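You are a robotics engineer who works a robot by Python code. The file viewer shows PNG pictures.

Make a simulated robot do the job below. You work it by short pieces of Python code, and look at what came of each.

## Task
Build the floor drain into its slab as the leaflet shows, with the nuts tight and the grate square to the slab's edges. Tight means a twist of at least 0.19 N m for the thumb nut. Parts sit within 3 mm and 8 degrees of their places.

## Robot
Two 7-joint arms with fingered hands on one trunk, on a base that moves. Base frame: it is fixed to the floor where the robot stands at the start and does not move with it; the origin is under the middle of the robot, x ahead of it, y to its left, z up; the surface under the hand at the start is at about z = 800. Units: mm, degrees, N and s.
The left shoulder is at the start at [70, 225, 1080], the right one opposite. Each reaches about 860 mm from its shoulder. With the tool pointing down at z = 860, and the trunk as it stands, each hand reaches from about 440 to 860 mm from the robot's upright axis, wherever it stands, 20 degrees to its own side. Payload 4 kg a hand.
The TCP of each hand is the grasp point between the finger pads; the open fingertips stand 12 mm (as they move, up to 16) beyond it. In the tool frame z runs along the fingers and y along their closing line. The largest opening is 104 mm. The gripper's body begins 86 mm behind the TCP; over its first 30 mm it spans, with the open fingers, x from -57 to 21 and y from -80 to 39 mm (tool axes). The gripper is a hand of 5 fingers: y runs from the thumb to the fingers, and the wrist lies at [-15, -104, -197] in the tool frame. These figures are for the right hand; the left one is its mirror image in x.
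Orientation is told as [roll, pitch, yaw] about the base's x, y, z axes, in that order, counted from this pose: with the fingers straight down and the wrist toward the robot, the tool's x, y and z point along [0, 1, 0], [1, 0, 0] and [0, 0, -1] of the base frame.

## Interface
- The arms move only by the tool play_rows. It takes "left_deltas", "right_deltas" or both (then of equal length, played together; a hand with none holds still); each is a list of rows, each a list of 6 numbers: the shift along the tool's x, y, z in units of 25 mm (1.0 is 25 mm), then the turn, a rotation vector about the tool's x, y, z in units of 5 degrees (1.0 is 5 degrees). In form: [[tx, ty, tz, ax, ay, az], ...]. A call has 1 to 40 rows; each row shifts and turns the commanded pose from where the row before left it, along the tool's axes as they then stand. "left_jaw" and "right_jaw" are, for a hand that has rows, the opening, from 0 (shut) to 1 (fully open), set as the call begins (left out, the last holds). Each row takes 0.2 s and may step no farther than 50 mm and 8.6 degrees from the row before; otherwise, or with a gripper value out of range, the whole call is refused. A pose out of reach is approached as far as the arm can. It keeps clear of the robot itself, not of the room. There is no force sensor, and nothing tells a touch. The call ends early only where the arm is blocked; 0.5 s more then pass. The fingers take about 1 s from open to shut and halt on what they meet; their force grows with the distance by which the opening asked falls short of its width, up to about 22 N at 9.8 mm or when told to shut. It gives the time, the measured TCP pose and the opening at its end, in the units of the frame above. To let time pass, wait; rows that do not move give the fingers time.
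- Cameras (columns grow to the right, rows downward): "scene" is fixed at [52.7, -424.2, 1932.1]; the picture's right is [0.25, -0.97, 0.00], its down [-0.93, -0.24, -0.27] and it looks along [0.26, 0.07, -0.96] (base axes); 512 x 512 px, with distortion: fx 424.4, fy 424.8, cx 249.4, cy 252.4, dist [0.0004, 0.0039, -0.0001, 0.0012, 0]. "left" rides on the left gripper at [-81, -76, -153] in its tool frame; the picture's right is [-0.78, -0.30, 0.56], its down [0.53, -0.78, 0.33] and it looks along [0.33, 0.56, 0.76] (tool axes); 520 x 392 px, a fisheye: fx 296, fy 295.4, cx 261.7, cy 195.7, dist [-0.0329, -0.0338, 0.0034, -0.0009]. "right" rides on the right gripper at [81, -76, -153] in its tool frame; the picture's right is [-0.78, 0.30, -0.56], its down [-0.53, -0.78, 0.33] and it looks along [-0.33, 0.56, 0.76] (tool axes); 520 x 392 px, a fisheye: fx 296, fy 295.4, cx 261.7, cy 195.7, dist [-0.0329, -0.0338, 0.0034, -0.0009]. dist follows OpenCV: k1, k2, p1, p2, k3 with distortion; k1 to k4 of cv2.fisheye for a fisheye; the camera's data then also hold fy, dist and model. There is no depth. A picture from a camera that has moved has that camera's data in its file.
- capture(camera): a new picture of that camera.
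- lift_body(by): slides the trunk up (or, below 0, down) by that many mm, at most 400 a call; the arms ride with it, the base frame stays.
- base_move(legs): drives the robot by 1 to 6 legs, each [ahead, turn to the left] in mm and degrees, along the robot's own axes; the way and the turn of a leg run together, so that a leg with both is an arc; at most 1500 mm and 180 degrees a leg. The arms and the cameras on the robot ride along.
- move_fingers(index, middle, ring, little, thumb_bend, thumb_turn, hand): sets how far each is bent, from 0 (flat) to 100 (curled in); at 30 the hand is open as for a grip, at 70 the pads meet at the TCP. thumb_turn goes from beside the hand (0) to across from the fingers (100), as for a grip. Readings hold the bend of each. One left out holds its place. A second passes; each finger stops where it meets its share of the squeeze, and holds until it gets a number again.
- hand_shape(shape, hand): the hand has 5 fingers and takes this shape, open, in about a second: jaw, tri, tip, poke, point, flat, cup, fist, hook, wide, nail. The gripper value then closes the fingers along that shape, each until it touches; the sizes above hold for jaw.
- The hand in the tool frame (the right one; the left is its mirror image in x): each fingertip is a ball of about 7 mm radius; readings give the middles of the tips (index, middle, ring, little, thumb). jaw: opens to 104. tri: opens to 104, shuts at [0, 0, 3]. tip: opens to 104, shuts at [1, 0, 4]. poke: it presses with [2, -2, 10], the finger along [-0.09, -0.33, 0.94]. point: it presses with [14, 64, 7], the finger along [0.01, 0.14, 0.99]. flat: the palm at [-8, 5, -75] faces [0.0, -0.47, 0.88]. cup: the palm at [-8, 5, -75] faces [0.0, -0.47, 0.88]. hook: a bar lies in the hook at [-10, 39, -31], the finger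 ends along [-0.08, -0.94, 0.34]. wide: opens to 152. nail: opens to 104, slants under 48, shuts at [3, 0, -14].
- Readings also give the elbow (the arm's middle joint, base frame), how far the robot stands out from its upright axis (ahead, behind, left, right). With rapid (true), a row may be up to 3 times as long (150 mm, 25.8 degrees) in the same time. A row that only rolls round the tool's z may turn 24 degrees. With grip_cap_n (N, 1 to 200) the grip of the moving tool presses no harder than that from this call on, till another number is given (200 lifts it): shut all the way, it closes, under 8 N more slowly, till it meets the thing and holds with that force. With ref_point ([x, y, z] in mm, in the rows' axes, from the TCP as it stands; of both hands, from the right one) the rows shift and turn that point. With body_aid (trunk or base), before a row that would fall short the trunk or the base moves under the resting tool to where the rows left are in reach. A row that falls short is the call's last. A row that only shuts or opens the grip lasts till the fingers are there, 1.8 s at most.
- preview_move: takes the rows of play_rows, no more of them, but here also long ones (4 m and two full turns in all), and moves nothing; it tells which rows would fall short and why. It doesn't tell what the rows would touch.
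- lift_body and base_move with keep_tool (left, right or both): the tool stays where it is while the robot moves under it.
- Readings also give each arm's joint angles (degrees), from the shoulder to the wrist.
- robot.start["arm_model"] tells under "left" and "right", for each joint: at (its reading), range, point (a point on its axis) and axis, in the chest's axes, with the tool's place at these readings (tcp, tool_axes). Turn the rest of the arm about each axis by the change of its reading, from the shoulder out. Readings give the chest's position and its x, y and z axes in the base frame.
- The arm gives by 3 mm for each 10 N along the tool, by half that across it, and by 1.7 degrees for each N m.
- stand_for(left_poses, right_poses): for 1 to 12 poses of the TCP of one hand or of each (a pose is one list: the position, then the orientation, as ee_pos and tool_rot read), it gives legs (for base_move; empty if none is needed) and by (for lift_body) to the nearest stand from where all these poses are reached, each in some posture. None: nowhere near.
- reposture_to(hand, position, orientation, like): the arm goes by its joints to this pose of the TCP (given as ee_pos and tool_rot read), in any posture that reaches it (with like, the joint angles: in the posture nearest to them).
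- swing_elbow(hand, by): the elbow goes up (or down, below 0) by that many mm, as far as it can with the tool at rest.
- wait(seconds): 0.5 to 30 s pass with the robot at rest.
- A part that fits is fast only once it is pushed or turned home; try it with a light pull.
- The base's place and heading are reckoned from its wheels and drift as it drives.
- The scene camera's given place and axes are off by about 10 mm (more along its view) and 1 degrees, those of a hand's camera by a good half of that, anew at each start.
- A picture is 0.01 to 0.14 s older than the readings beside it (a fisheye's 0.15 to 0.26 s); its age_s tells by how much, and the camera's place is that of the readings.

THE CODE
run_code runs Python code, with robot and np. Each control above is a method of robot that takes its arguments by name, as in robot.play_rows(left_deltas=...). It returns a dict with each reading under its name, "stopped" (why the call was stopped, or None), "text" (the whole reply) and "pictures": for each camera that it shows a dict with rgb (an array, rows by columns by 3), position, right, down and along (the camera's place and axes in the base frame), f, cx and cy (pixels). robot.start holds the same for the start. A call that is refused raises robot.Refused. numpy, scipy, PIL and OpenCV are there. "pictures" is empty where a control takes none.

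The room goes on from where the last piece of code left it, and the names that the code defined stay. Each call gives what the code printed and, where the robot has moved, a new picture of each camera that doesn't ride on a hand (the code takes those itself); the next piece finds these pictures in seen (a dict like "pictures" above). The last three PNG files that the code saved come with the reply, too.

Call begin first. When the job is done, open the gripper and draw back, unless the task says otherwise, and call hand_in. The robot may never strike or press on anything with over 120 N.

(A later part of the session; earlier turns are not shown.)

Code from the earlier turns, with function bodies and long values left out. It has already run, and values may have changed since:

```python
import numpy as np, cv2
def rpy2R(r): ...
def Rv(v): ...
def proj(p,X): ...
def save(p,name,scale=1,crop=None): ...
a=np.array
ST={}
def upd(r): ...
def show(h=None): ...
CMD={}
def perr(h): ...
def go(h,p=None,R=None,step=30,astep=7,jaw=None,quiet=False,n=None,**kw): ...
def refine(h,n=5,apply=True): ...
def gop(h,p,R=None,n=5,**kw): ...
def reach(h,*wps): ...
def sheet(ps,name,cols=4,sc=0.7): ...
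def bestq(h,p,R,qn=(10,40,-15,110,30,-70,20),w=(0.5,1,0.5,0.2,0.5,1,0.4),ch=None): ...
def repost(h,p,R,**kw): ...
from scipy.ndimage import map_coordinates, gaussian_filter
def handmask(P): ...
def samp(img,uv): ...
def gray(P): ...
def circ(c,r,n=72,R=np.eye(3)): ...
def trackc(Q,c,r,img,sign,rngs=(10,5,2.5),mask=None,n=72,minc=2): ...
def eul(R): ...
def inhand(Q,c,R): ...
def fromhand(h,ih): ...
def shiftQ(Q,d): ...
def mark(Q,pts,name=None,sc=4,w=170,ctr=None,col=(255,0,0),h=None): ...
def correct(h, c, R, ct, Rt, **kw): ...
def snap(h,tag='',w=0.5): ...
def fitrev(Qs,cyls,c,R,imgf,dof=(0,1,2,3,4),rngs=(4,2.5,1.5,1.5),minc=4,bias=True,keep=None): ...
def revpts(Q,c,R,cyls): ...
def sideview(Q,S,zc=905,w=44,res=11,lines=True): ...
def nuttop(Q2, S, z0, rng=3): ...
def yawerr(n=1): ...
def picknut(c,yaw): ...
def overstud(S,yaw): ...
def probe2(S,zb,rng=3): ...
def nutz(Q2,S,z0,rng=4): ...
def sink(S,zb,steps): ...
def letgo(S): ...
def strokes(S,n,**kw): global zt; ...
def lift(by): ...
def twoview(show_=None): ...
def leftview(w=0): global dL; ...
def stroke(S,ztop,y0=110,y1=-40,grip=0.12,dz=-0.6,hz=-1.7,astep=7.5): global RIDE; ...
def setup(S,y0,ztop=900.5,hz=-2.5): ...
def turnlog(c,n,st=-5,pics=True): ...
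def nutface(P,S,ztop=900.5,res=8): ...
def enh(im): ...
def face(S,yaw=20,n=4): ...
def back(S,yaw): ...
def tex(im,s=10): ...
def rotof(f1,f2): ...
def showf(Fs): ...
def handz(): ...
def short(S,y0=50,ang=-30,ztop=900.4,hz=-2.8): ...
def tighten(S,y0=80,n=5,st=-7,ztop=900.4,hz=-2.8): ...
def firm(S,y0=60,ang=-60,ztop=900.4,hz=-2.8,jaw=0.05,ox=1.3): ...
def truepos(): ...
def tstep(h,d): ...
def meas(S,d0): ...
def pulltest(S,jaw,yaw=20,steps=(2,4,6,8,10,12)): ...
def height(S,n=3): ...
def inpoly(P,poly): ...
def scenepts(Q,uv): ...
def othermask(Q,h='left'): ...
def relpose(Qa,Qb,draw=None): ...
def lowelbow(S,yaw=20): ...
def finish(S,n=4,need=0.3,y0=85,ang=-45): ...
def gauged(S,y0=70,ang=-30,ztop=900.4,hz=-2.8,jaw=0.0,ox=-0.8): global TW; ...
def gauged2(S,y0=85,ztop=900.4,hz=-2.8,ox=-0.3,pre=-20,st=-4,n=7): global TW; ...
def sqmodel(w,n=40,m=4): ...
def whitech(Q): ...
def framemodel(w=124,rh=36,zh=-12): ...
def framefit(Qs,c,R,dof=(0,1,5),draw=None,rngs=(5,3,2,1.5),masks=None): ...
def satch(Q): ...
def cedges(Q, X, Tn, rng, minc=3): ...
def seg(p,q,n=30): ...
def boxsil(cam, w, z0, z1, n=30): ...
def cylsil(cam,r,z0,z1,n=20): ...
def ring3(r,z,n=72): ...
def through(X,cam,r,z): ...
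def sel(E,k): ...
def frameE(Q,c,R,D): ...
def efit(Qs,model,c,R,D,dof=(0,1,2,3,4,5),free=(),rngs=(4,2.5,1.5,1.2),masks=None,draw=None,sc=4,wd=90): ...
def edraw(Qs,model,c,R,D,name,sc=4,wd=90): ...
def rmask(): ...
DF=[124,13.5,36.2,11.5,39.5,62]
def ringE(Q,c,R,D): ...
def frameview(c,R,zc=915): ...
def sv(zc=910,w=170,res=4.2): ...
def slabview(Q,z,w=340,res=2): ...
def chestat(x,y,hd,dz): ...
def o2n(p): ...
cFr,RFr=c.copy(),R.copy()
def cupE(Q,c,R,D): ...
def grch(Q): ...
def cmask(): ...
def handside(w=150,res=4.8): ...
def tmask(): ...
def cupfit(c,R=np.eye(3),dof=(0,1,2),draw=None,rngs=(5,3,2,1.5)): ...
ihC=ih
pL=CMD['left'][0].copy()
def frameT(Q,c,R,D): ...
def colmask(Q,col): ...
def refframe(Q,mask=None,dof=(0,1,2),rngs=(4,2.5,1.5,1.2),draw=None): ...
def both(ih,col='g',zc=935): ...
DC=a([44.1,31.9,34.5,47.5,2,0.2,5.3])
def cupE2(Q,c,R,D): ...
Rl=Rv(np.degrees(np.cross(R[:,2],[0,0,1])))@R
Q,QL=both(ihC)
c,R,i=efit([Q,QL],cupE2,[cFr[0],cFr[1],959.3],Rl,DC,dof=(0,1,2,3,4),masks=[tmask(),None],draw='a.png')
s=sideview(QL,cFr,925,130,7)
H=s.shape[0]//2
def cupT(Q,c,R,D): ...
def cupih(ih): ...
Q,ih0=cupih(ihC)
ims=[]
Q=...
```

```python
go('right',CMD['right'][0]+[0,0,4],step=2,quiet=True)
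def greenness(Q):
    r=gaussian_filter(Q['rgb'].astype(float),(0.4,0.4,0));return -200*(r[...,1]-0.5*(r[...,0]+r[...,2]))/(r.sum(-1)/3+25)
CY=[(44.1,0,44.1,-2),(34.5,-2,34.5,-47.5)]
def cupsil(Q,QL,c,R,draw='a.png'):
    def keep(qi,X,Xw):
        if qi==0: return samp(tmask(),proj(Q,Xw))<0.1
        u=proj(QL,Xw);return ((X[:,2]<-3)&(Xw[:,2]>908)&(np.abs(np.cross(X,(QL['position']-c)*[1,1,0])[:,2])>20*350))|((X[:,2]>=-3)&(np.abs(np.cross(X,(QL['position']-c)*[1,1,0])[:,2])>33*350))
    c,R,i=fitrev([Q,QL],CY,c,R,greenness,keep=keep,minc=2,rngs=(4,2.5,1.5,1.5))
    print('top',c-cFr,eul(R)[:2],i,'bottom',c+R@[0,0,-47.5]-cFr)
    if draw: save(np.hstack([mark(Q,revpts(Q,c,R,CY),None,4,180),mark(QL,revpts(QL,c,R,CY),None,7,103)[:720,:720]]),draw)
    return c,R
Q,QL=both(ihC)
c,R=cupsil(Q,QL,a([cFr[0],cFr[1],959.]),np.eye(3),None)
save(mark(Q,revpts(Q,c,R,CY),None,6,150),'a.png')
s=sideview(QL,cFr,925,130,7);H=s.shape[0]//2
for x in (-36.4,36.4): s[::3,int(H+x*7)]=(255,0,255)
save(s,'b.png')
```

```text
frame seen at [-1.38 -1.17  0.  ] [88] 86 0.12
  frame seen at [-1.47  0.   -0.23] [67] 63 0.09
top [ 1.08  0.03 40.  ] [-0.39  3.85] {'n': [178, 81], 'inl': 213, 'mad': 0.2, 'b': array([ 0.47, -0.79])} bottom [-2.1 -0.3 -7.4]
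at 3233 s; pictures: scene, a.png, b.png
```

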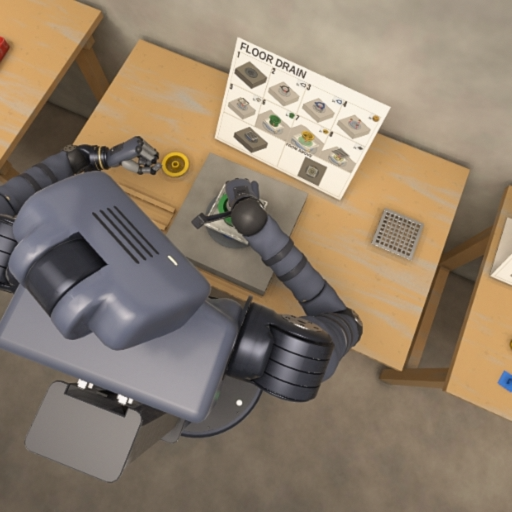

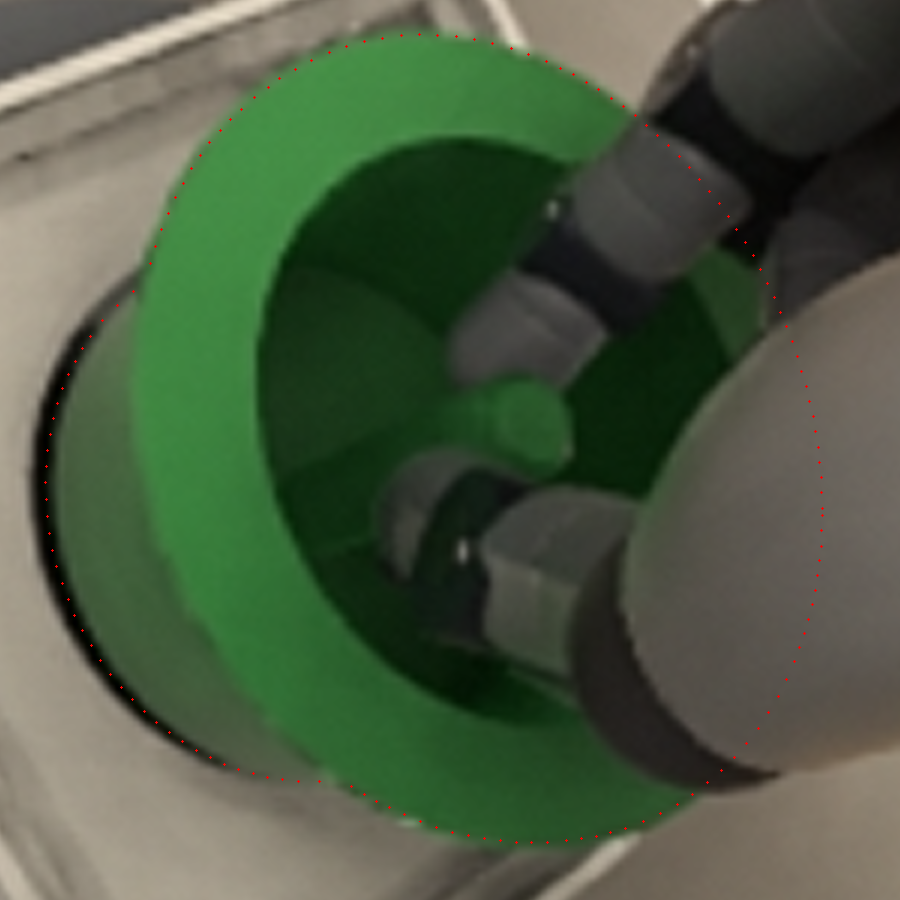

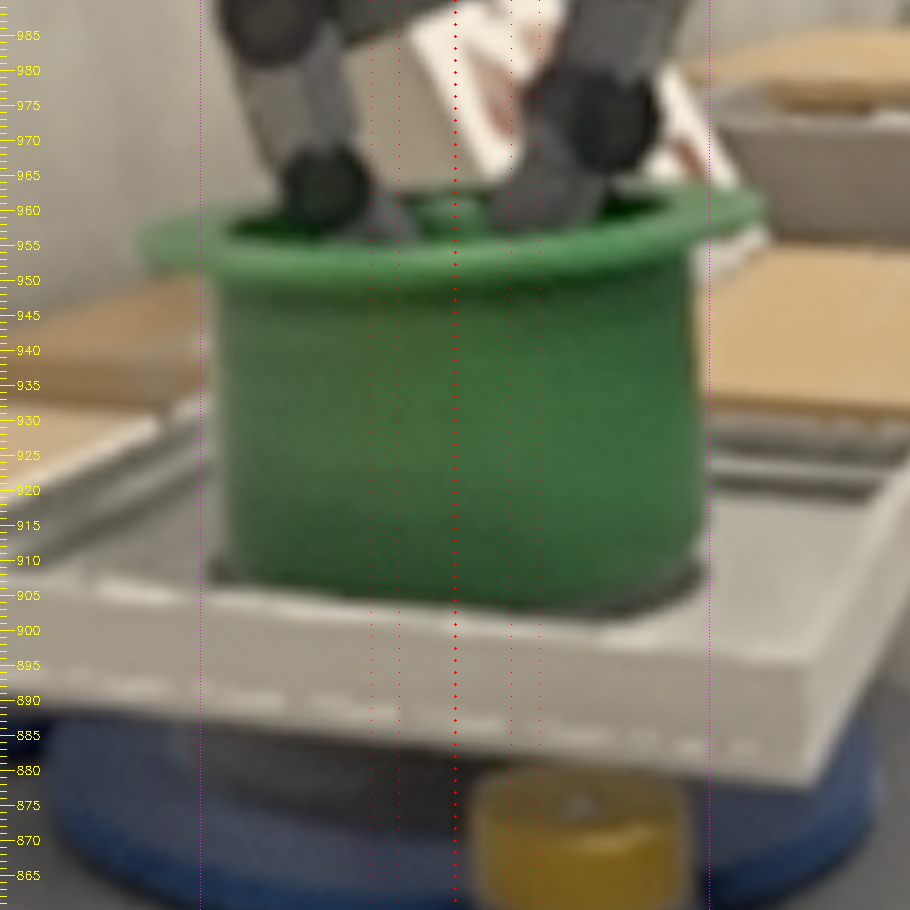

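```python
def upright(R): return Rv(np.degrees(np.cross(R[:,2],[0,0,1])))@R
for k in range(2):
    correct('right',c,R,[cFr[0],cFr[1],958.5],upright(R),step=2,astep=1.5,quiet=True)
    Q,QL=both(ihC);c,R=cupsil(Q,QL,a([cFr[0],cFr[1],958.5]),np.eye(3),None)
    if np.linalg.norm((c+R@[0,0,-47.5]-cFr)[:2])<0.5 and R[2,2]>np.cos(np.radians(1)): break
save(mark(Q,revpts(Q,c,R,CY),None,6,150),'a.png')
s=sideview(QL,cFr,925,130,7);H=s.shape[0]//2
for x in (-36.4,36.4): s[::3,int(H+x*7)]=(255,0,255)
save(s,'b.png')
```

```text
frame seen at [-1.22 -0.77  0.  ] [91] 90 0.12
  frame seen at [-1.5   0.   -0.29] [63] 59 0.08
top [-0.13 -0.92 38.27] [-0.04 -0.7 ] {'n': [130, 84], 'inl': 178, 'mad': 0.17, 'b': array([ 0.7 , -0.71])} bottom [ 0.45 -0.95 -9.22]
  frame seen at [-1.65 -0.4   0.  ] [92] 88 0.1
  frame seen at [-1.53  0.   -0.2 ] [70] 63 0.09
top [ 0.33 -0.36 39.43] [-0.11 -0.02] {'n': [141, 85], 'inl': 196, 'mad': 0.15, 'b': array([ 0.67, -0.74])} bottom [ 0.34 -0.45 -8.07]
at 3236 s; pictures: scene, a.png, b.png
```

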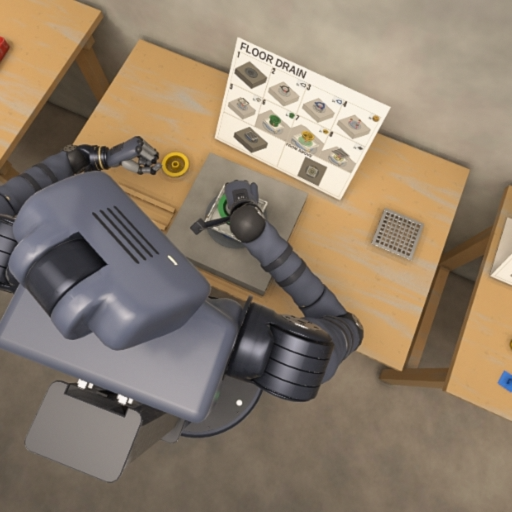

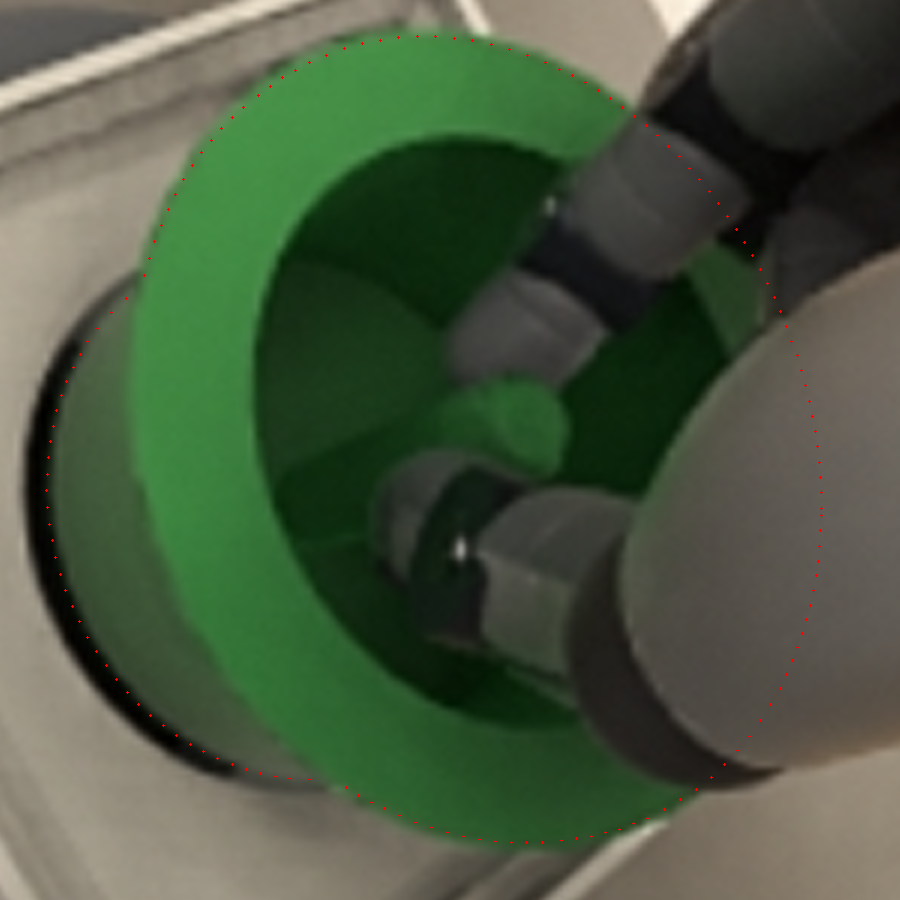

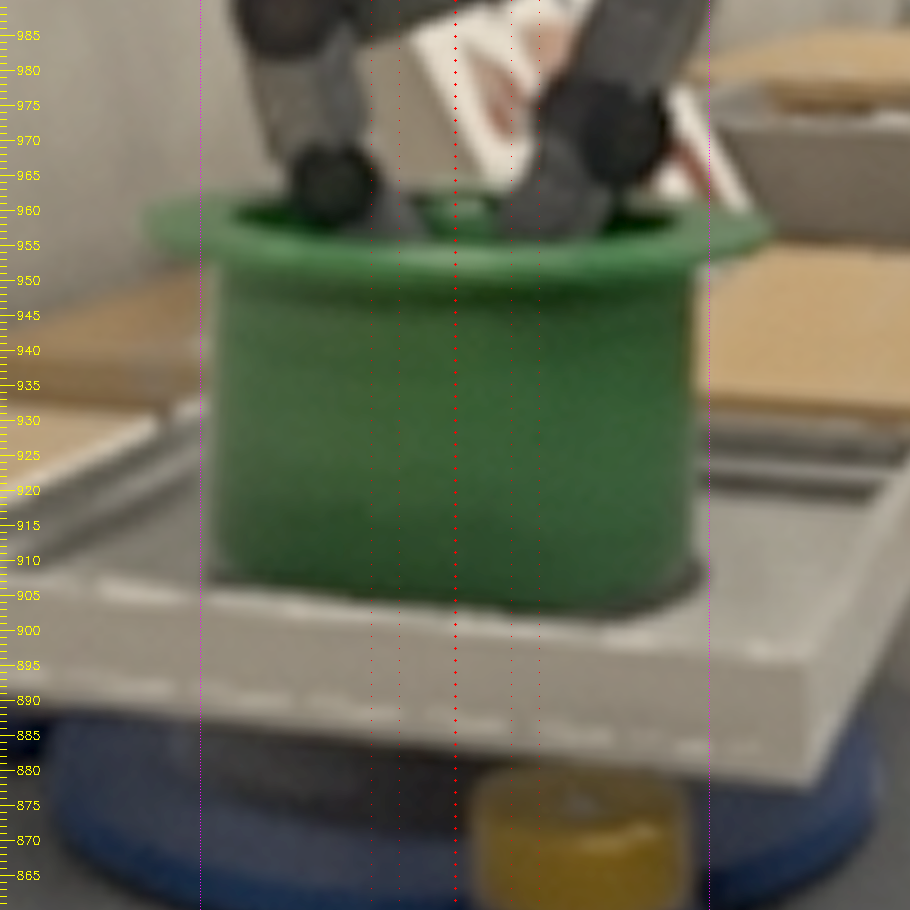

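```python
ims=[]
for dv in ([0,0.3,-2.5],[0,0,-3],[0,0,-4],[0,0,-8]):
    go('right',CMD['right'][0]+dv,step=1.5,quiet=True);Q,QL=both(ihC);c,R=cupsil(Q,QL,c+dv,R,None);ims.append(sideview(QL,cFr,925,120,4))
    if R[2,2]<np.cos(np.radians(2.5)): print('tilted');break
sheet(ims,'a.png',min(3,len(ims)),1);save(Q,'b.png',2)
```

```text
frame seen at [-1.99 -0.79  0.  ] [89] 82 0.17
  frame seen at [-1.49  0.   -0.27] [72] 66 0.09
top [ 0.83 -0.55 37.38] [-0.65 -0.32] {'n': [156, 75], 'inl': 199, 'mad': 0.2, 'b': array([ 0.69, -0.64])} bottom [  1.1   -1.09 -10.11]
  frame seen at [-1.76 -0.76  0.  ] [83] 77 0.13
  frame seen at [-1.43  0.   -0.24] [68] 62 0.08
top [ 0.15 -0.44 33.95] [ 1.07 -1.86] {'n': [133, 76], 'inl': 191, 'mad': 0.14, 'b': array([ 0.75, -0.71])} bottom [  1.69   0.44 -13.52]
  frame seen at [-2.28 -0.1   0.  ] [59] 57 0.11
  frame seen at [-1.19  0.   -0.3 ] [62] 60 0.07
top [ 0.43 -1.2  32.12] [1.4  0.17] {'n': [168, 74], 'inl': 212, 'mad': 0.23, 'b': array([-0.02, -0.81])} bottom [  0.29  -0.03 -15.37]
  frame seen at [-1.41  0.4   0.  ] [52] 51 0.12
  frame seen at [-1.03  0.   -0.3 ] [75] 61 0.08
top [ 2.13  0.26 -1.11] [-20.92  -1.73] {'n': [33, 4], 'inl': 24, 'mad': 0.54, 'b': array([-0.16,  0.05])} bottom [  3.27 -16.71 -45.46]
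tilted
at 3242 s; pictures: scene, a.png, b.png
```

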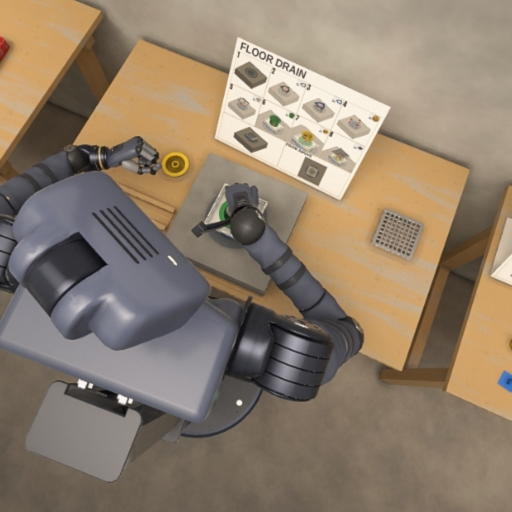

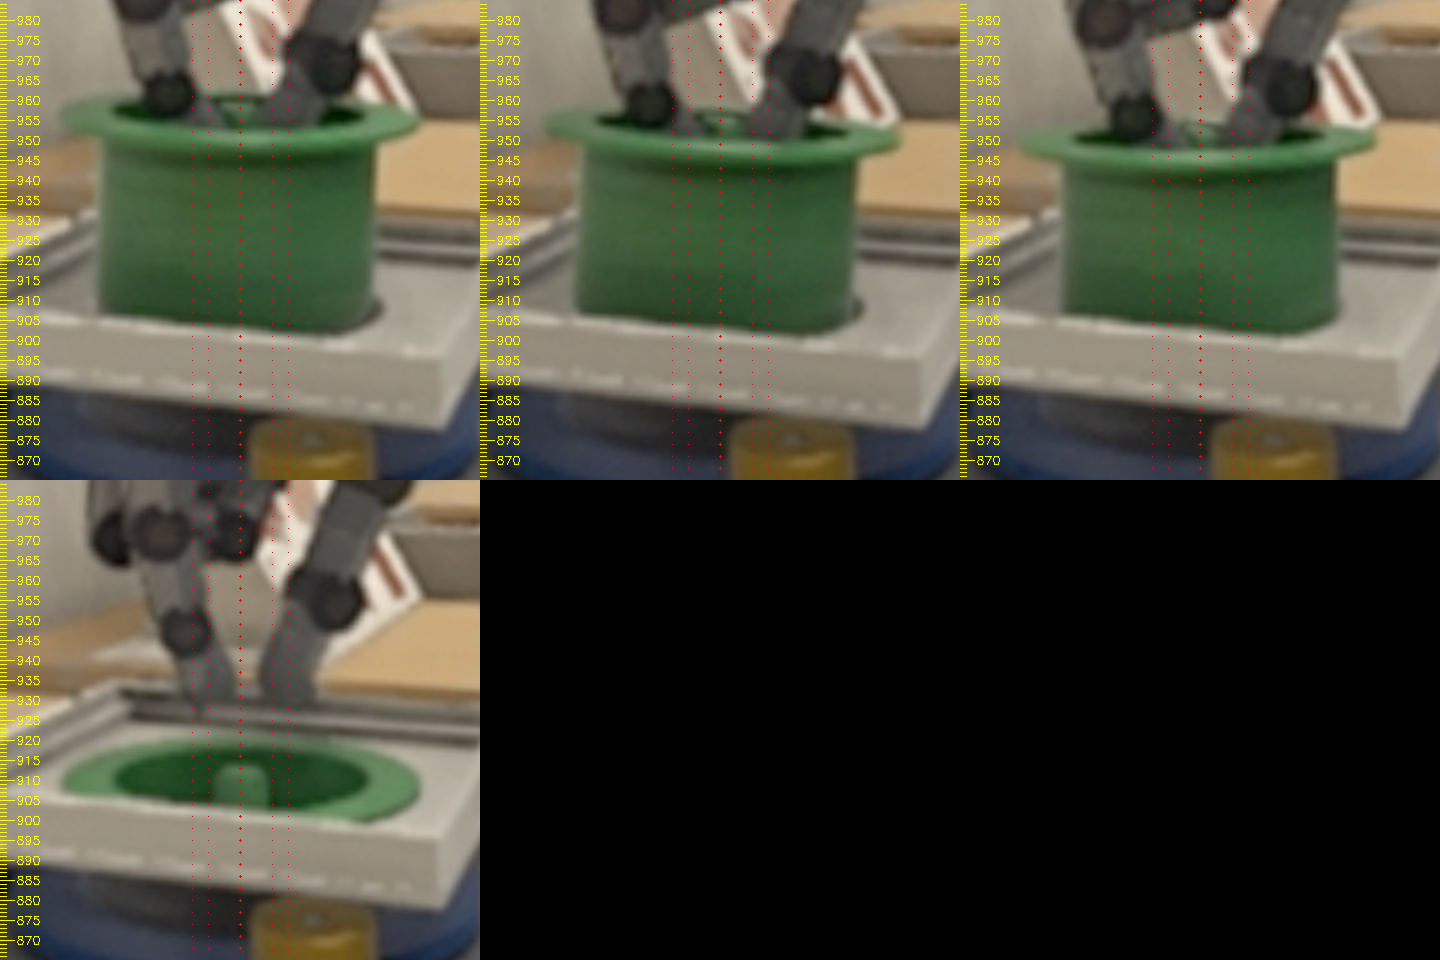

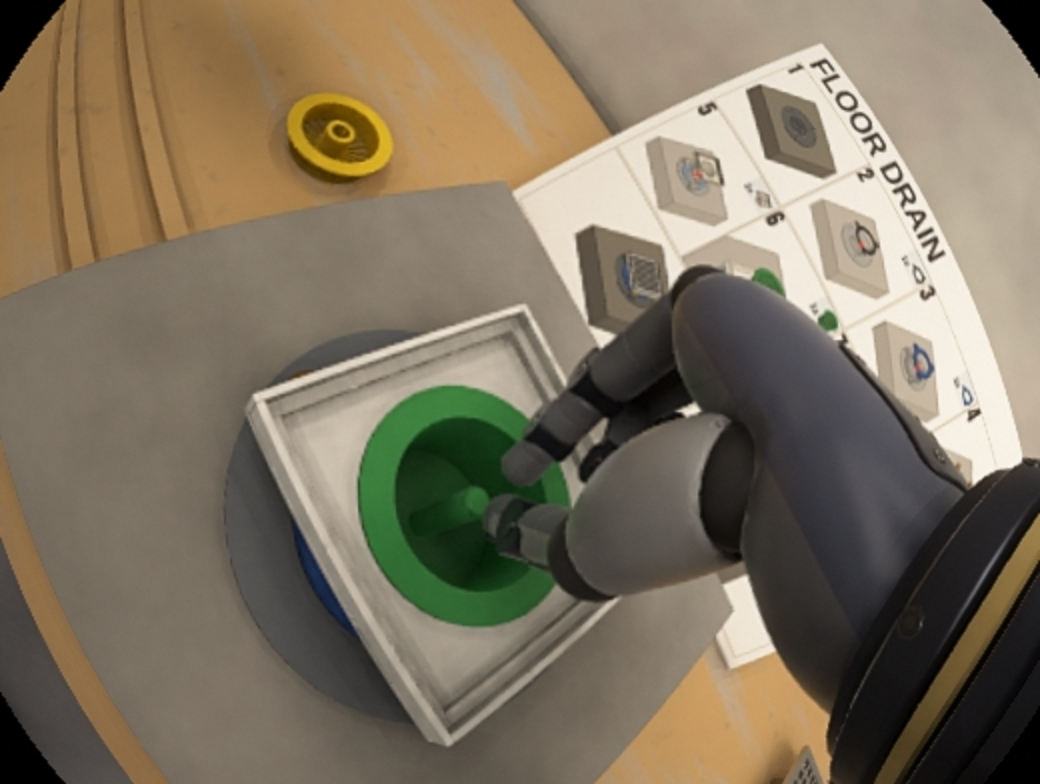

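```python
go('right',CMD['right'][0]+[0,0,15],step=5,jaw=0.3,quiet=True,grip_cap_n=200);go('right',[415,-325,1000],[0,0,20],quiet=True);refine('right',4)
Q=snap('right');c,R,i=efit([Q],frameT,cFr,RFr,DF,masks=[colmask(Q,'g')|handmask(Q)]);print('frame',c-cFr,eul(R),i['inl'],i['mad'])
cc,Rc,i=efit([Q],cupT,[c[0],c[1],910],np.eye(3),DC,dof=(0,1,2),masks=[handmask(Q)],draw='a.png');print('cup rel frame',cc-c,i['inl'],i['mad'])
cc,Rc,i=efit([Q],cupT,cc,np.eye(3),DC,dof=(0,1,2,3,4),masks=[handmask(Q)]);print('cup rel frame',cc-c,eul(Rc),i['inl'],i['mad'])
QL=snap('left');QL=refframe(QL,colmask(QL,'g'),dof=(0,2));save(sideview(QL,cFr,910,150,7)[200:850],'b.png')
BK=o2n([561.4,-79.2,821]);save(mark(Q,[BK],None,8,80),'c.png');print(BK)
```

```text
frame [ 0.68 -0.67 -3.01] [ 3.27  3.43 -8.94] 82 0.09
cup rel frame [-2.28  0.6  -2.81] 140 0.11
cup rel frame [-2.36  0.59 -3.14] [-0.09 -0.9   0.  ] 144 0.1
  frame seen at [-1.05  0.   -0.25] [62] 58 0.06
[562.84 -73.22 821.  ]
at 3248 s; pictures: scene, a.png, b.png, c.png
```

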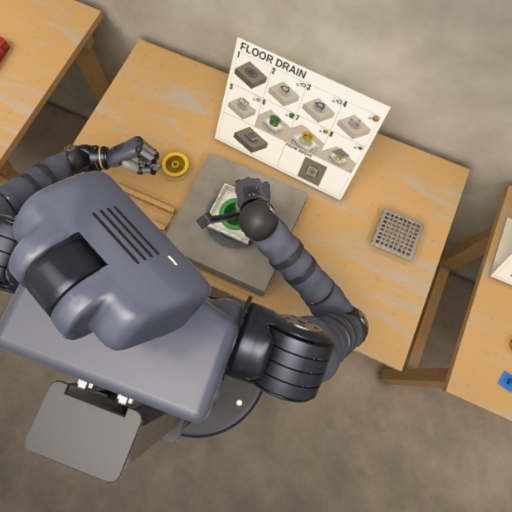

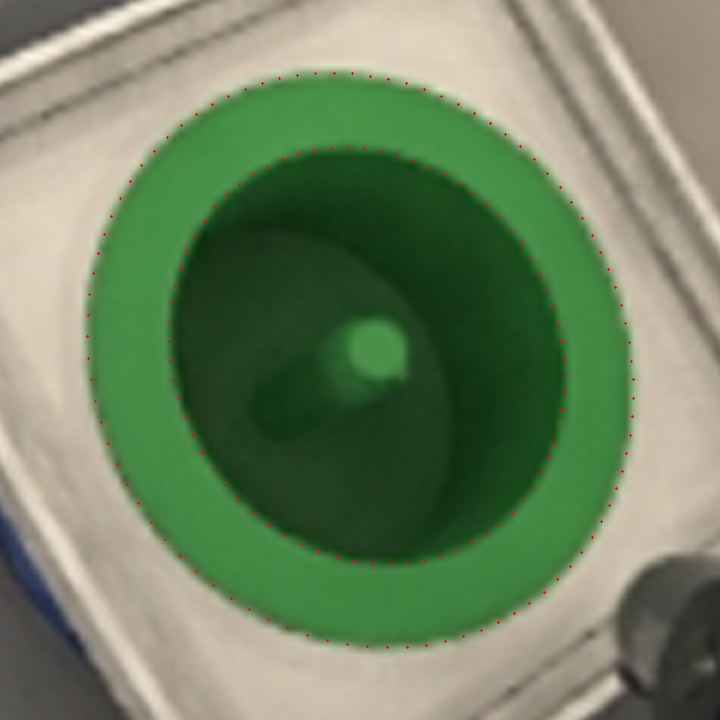

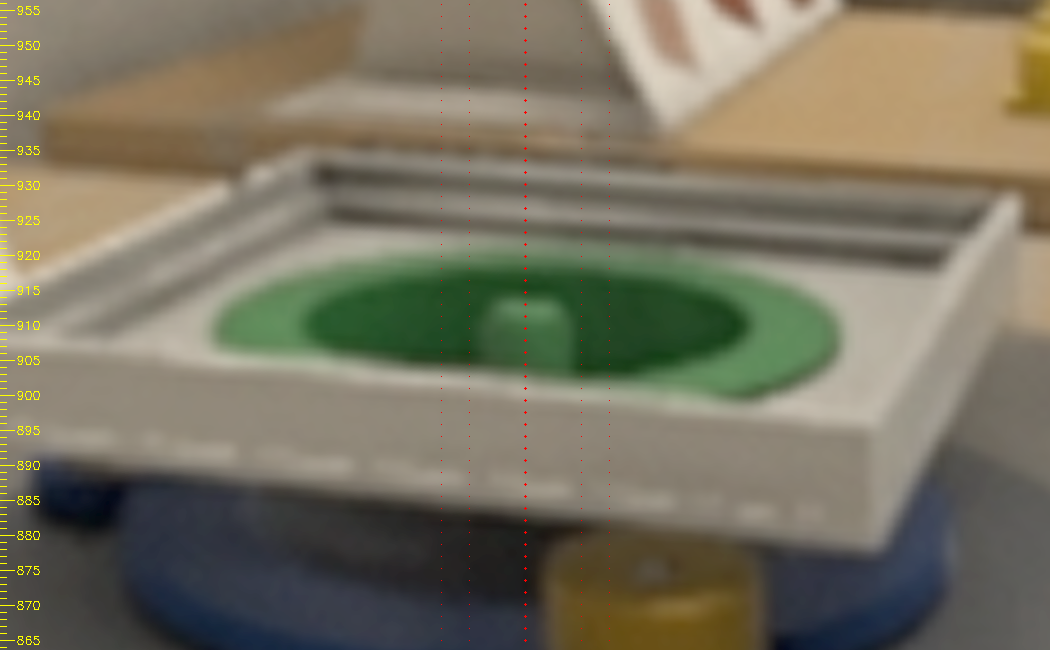

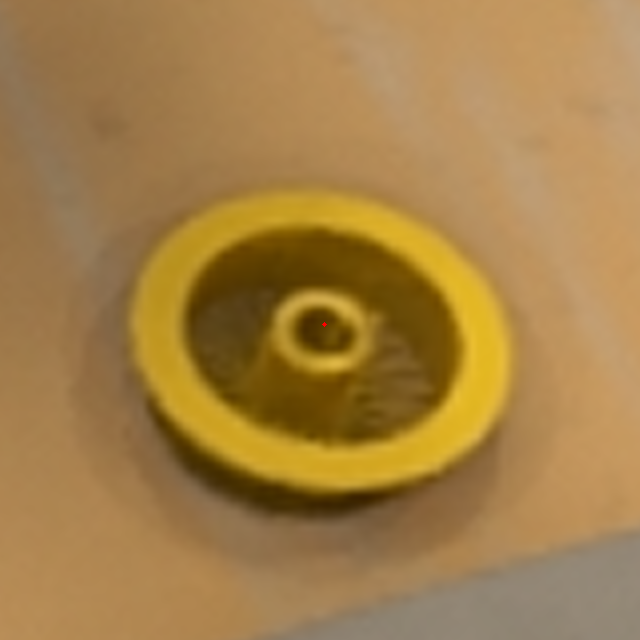

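```python
for p,yw in (([563,-73,815],-10),([563,-73,815],-55),([563,-73,815],30),([428,-298,920],-55),([428,-298,990],-55),([428,-298,920],-20)):
    q,e=bestq('left',p,rpy2R([0,0,yw]));print(p,yw,q.round(),round(e,1))
for p,yw in (([563,-73,815],40),([563,-73,815],60),([563,-73,900],50)):
    q,e=bestq('right',p,rpy2R([0,0,yw]));print('right',p,yw,q.round(),round(e,1))
go('right',[400,-560,1040],[0,0,0],quiet=True)
go('left',[500,-30,1000],quiet=True);go('left',[500,0,1000],[0,0,-15],quiet=True)
print(repost('left',[500,0,1000],[0,0,-15]))
upd(robot.hand_shape(shape='tri',hand='left'))
BP=[]
for p,rp in (([480,-50,900],[0,0,-10]),([560,-72,880],[0,0,15]),([560,-72,880],[0,0,-55])):
    print(reach('left',(p,rp)));go('left',p,rp,quiet=True);refine('left',4);BP.append(snap('left'));show('left')
sheet([mark(Q,[BK],None,5,140) for Q in BP],'a.png',3,0.71);save(BP[2],'b.png',2)
```

```text
[563, -73, 815] -10 [  9.  30. -29.  96.  14. -55.  28.] 0.0
[563, -73, 815] -55 [ 14.  29. -21.  84.  56. -59. -42.] 0.0
[563, -73, 815] 30 [ 15.  24. -39.  94.  -7. -79.  74.] 0.0
[428, -298, 920] -55 [ 22.  22. -55. 117.  24. -72.  13.] 0.0
[428, -298, 990] -55 [ 32.  23. -57. 124.  31. -82.  20.] 0.0
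[428, -298, 920] -20 [ 18.  15. -59. 118.  -3. -88.  47.] 0.0
right [563, -73, 815] 40 [ 44. -15. -76.  46.  26. -42.  25.] 0.0
right [563, -73, 815] 60 [ 50. -15. -81.  39.  57. -36. -11.] 0.1
right [563, -73, 900] 50 [ 42. -13. -60.  61.  27. -57.   4.] 0.0
(array([  0.5 ,  46.67,  -5.11, 128.57,  38.29, -78.03,  20.94]), np.float64(0.0009478724283299884))
True
left [478.3, -50.4, 899.6] [-0.3, 0.0, -10.1] w 98.4 J [-6.5, 35.7, -16.7, 123.3, 16.1, -68.9, 27.3] elb [123.8, 156.5, 1049.1] t 3265.5
True
left [560.1, -72.6, 880.1] [0.1, -0.3, 14.9] w 98.4 J [7.0, 17.4, -19.9, 106.6, -5.8, -78.8, 42.5] elb [189.8, 51.6, 1008.3] t 3270.1
True
left [561.2, -73.5, 881.4] [-0.1, 0.0, -55.0] w 98.4 J [19.1, 40.7, -30.3, 95.3, 61.2, -58.8, -28.9] elb [236.9, 166.3, 1084.2] t 3276.1
at 3276 s; pictures: scene, a.png, b.png
```

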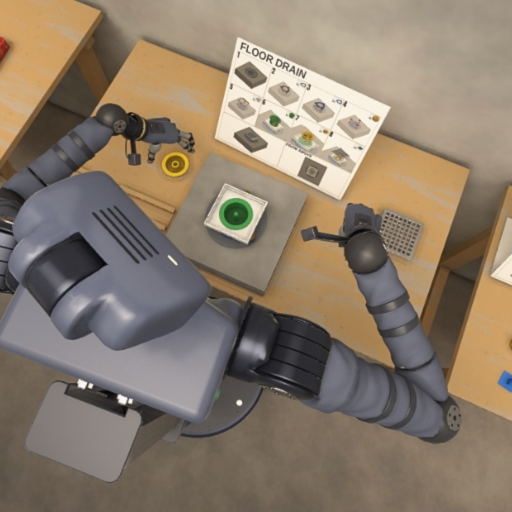

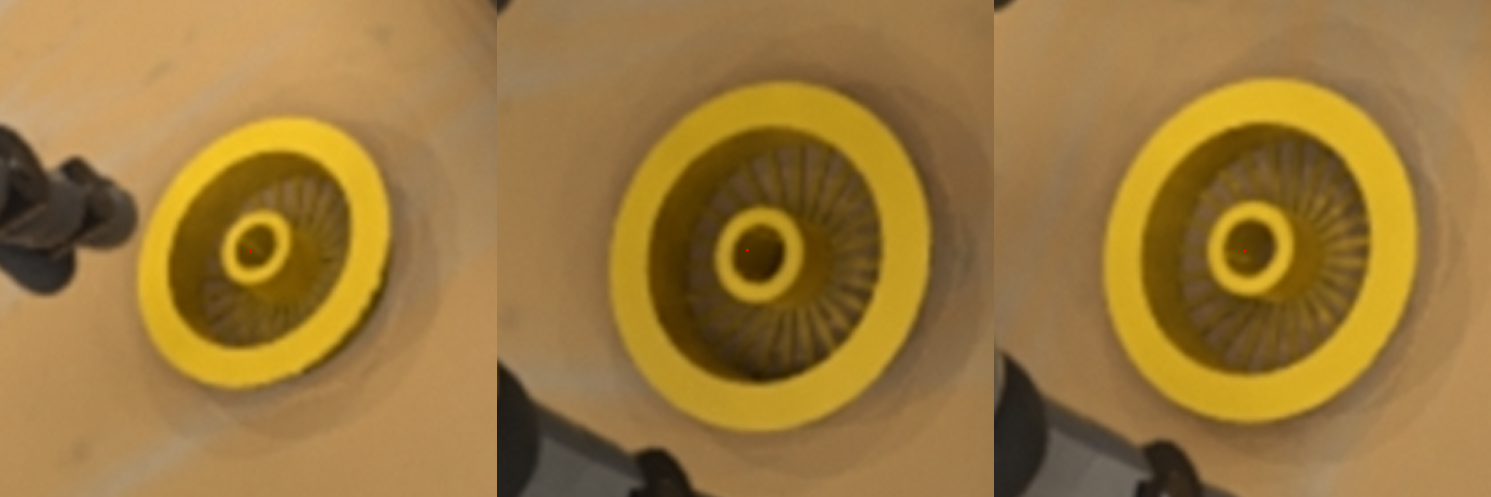

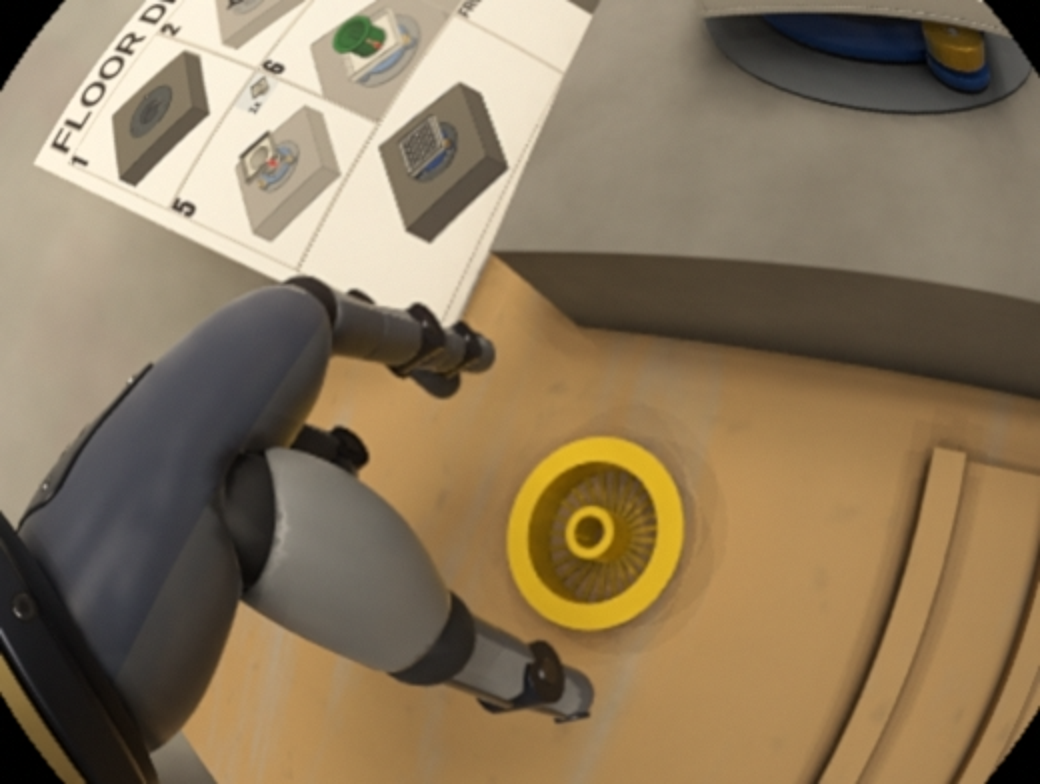

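```python
def bskE(Q,c,R,D):
    ro,ri,rho,rhi,zh,t=D;cam=R.T@(Q['position']-c);E=[]
    X,N=circ([0,0,0],ro,72);near=((cam-X)*N).sum(1)>0
    E.append((X-np.outer(near*t,[0,0,1]),np.cross([0,0,1],N)));E+=[ring3(ri,0,60),ring3(rho,zh,30),ring3(rhi,zh,20)]
    return np.vstack([e[0] for e in E]),np.vstack([e[1] for e in E])
for z in (816,819,822):
    print(z,[np.r_[t_[0][:2],t_[1]].round(1) for t_ in [trackc(Q,[BK[0],BK[1],z],28,gray(Q),1,rngs=(6,4,2.5)) for Q in BP]],[np.r_[t_[0][:2],t_[1]].round(1) for t_ in [trackc(Q,[BK[0]-1,BK[1]-2,z+3],6.5,gray(Q),1,rngs=(4,3,2),n=24) for Q in BP]])
DB=[38.5,28,10.5,6.5,3,1.5]
c,R,i=efit(BP,bskE,[562,-75,818],np.eye(3),DB,dof=(0,1,2),free=(0,1,2,3,4),rngs=(3,2,1.5,1.2));print(c,i)
DB=i['D'];cB=c.copy();edraw(BP[:2],bskE,c,R,DB,'a.png')
```

```text
816 [array([566.5, -74. ,  29.3]), array([562.7, -73.4,  29.2]), array([564.5, -74.3,  29.3])] [array([564.2, -74.7,   6.4]), array([561.9, -74.8,   6.5]), array([562.9, -74.1,   6.6])]
819 [array([564.2, -74.6,  28.9]), array([561.9, -74.8,  28.8]), array([562.9, -74.1,  28.9])] [array([562. , -75.3,   6.3]), array([561.2, -76.2,   6.4]), array([561.3, -73.9,   6.5])]
822 [array([562. , -75.2,  28.5]), array([561.2, -76.2,  28.4]), array([561.3, -73.9,  28.5])] [array([559.7, -75.9,   6.3]), array([560.4, -77.6,   6.3]), array([559.7, -73.8,   6.4])]
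[562.86 -74.17 819.32] {'D': array([39.04, 28.81, 10.5 ,  6.48, -0.3 ,  1.5 ]), 'n': [90, 73, 182], 'inl': 289, 'mad': 0.16}
at 3276 s; pictures: a.png
```

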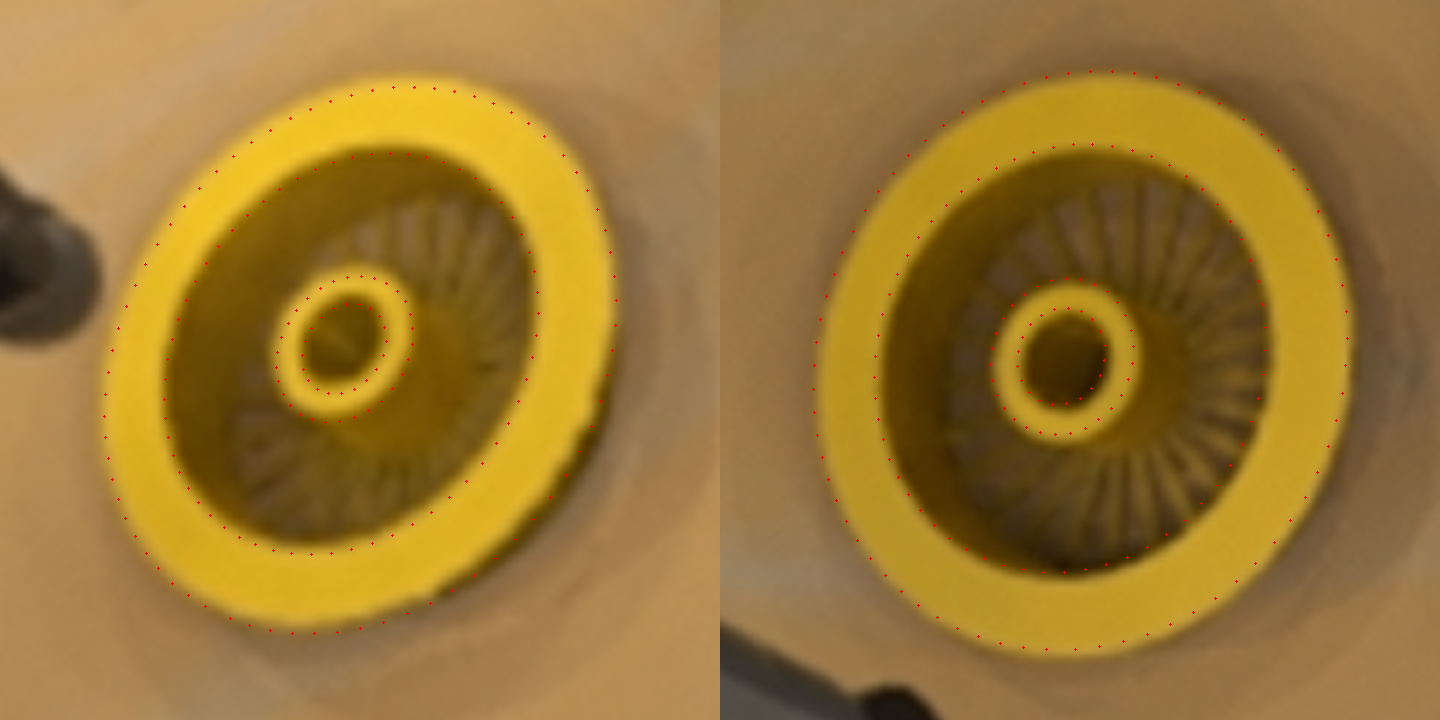

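```python
DB=a([38.6,28.5,10.5,6.4,0,1.5]);cB=a([561.5,-75,821.5])
def lmask(): return cmask()[:,::-1].copy()
def bskfit(c,R=np.eye(3),dof=(0,1,2),draw=None,rngs=(5,3,2,1.5)):
    Q=snap('left');c,R,i=efit([Q],bskE,c,R,DB,dof=dof,rngs=rngs,masks=[lmask()],draw=draw);ih=inhand(Q,c,R);print(c,eul(R),i['inl'],i['mad'],'in hand',ih[0],'w',ST['left_grip_width']);return Q,c,R,ih
Rt=rpy2R([0,0,-20]);ihB=a([0,0.3,-3])
gop('left',cB+[0,0,30],Rt,jaw=0.9)
Q,c,R,ih=bskfit(cB)
go('left',CMD['left'][0]+Rt@(ih[0]-a([0,0.3,8])),step=6,quiet=True);refine('left',3)
Q,c,R,ih=bskfit(c)
go('left',CMD['left'][0]+Rt@(ih[0]-ihB),step=3,quiet=True)
Q,c,R,ih=bskfit(c,draw='a.png');show('left');print(ST['left_fingertips']);save(Q,'b.png',2.5)
```

```text
[561.01 -75.61 821.86] [0. 0. 0.] 123 0.14 in hand [-0.74 -0.25 29.64] w 94.9
[562.26 -74.92 822.96] [0. 0. 0.] 89 0.14 in hand [1.19 0.63 8.81] w 94.9
[562.47 -77.07 823.64] [0. 0. 0.] 92 0.17 in hand [-1.88  1.21 -3.7 ] w 94.9
left [560.5, -73.8, 817.6] [0.3, 0.1, -19.9] w 94.9 J [7.8, 29.3, -25.3, 95.6, 22.4, -53.6, 11.5] elb [190.4, 115.4, 1034.6] t 3288.6
[[-8.8, 53.8, 4.3], [9.4, 52.3, 3.3], [24.8, -6.3, -54.9], [35.9, -7.9, -61.7], [-0.1, -53.9, 2.9]]
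at 3289 s; pictures: scene, a.png, b.png
```

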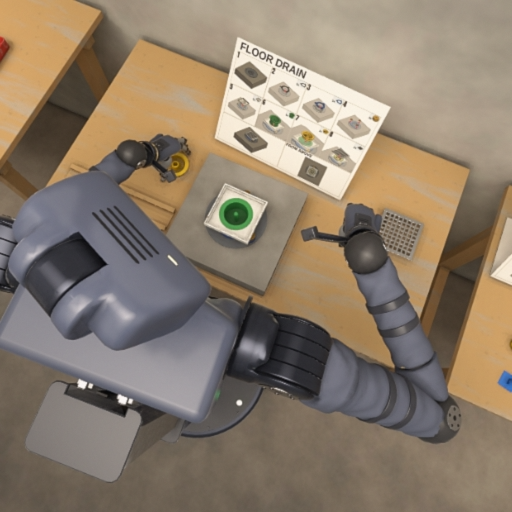

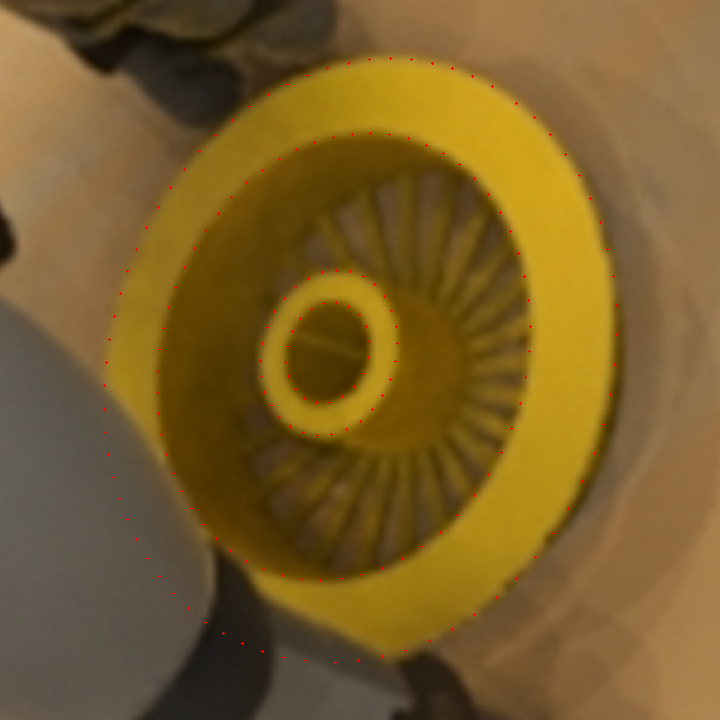

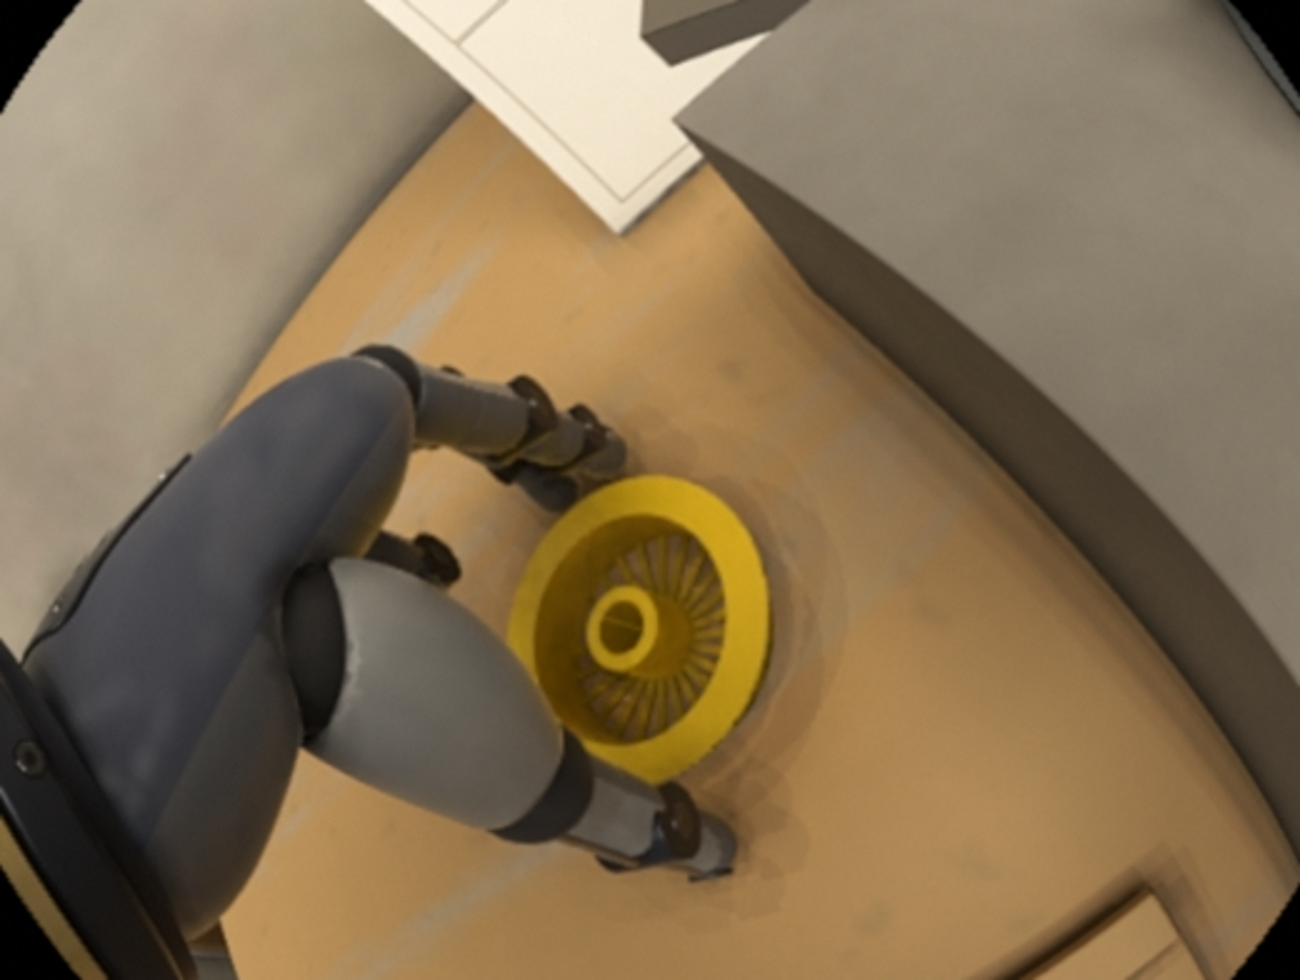

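```python
go('left',CMD['left'][0]+Rt@a([-1.6,0.8,-0.3]),quiet=True)
Q,c,R,ih=bskfit(c)
go('left',jaw=0.66,n=8,quiet=True,grip_cap_n=8);upd(robot.wait(seconds=1));print(ST['left_fingertips'])
Q,c,R,ih=bskfit(c)
go('left',CMD['left'][0]+[0,0,12],step=3,quiet=True)
Q,c,R,ih=bskfit(*fromhand('left',ih),dof=(0,1,2,3,4),rngs=(8,5,3,2,1.5))
upd(robot.wait(seconds=5))
Q,c,R,ih=bskfit(c,R,dof=(0,1,2,3,4),draw='a.png');print(ST['left_fingertips']);save(Q,'b.png',2.5)
```

```text
[561.81 -77.04 824.01] [0. 0. 0.] 86 0.17 in hand [-0.48 -0.22 -3.75] w 94.9
[[-8.7, 41.8, 4.2], [9.2, 40.7, 4.4], [25.0, -7.4, -56.7], [36.8, -8.0, -63.2], [-0.2, -41.1, 2.1]]
[562.08 -76.7  828.79] [0. 0. 0.] 57 0.28 in hand [-0.04 -0.09 -8.53] w 68.0
[563.76 -76.31 838.77] [ 1.19 -3.56 -0.02] 80 0.2 in hand [ 0.88  1.36 -6.51] w 68.1
[563.75 -76.27 838.75] [ 1.05 -3.6  -0.01] 82 0.21 in hand [ 0.92  1.33 -6.49] w 67.8
[[-8.7, 41.8, 4.2], [9.2, 40.7, 4.4], [25.0, -7.4, -56.7], [36.8, -8.0, -63.2], [-1.4, -42.8, 3.4]]
at 3301 s; pictures: scene, a.png, b.png
```

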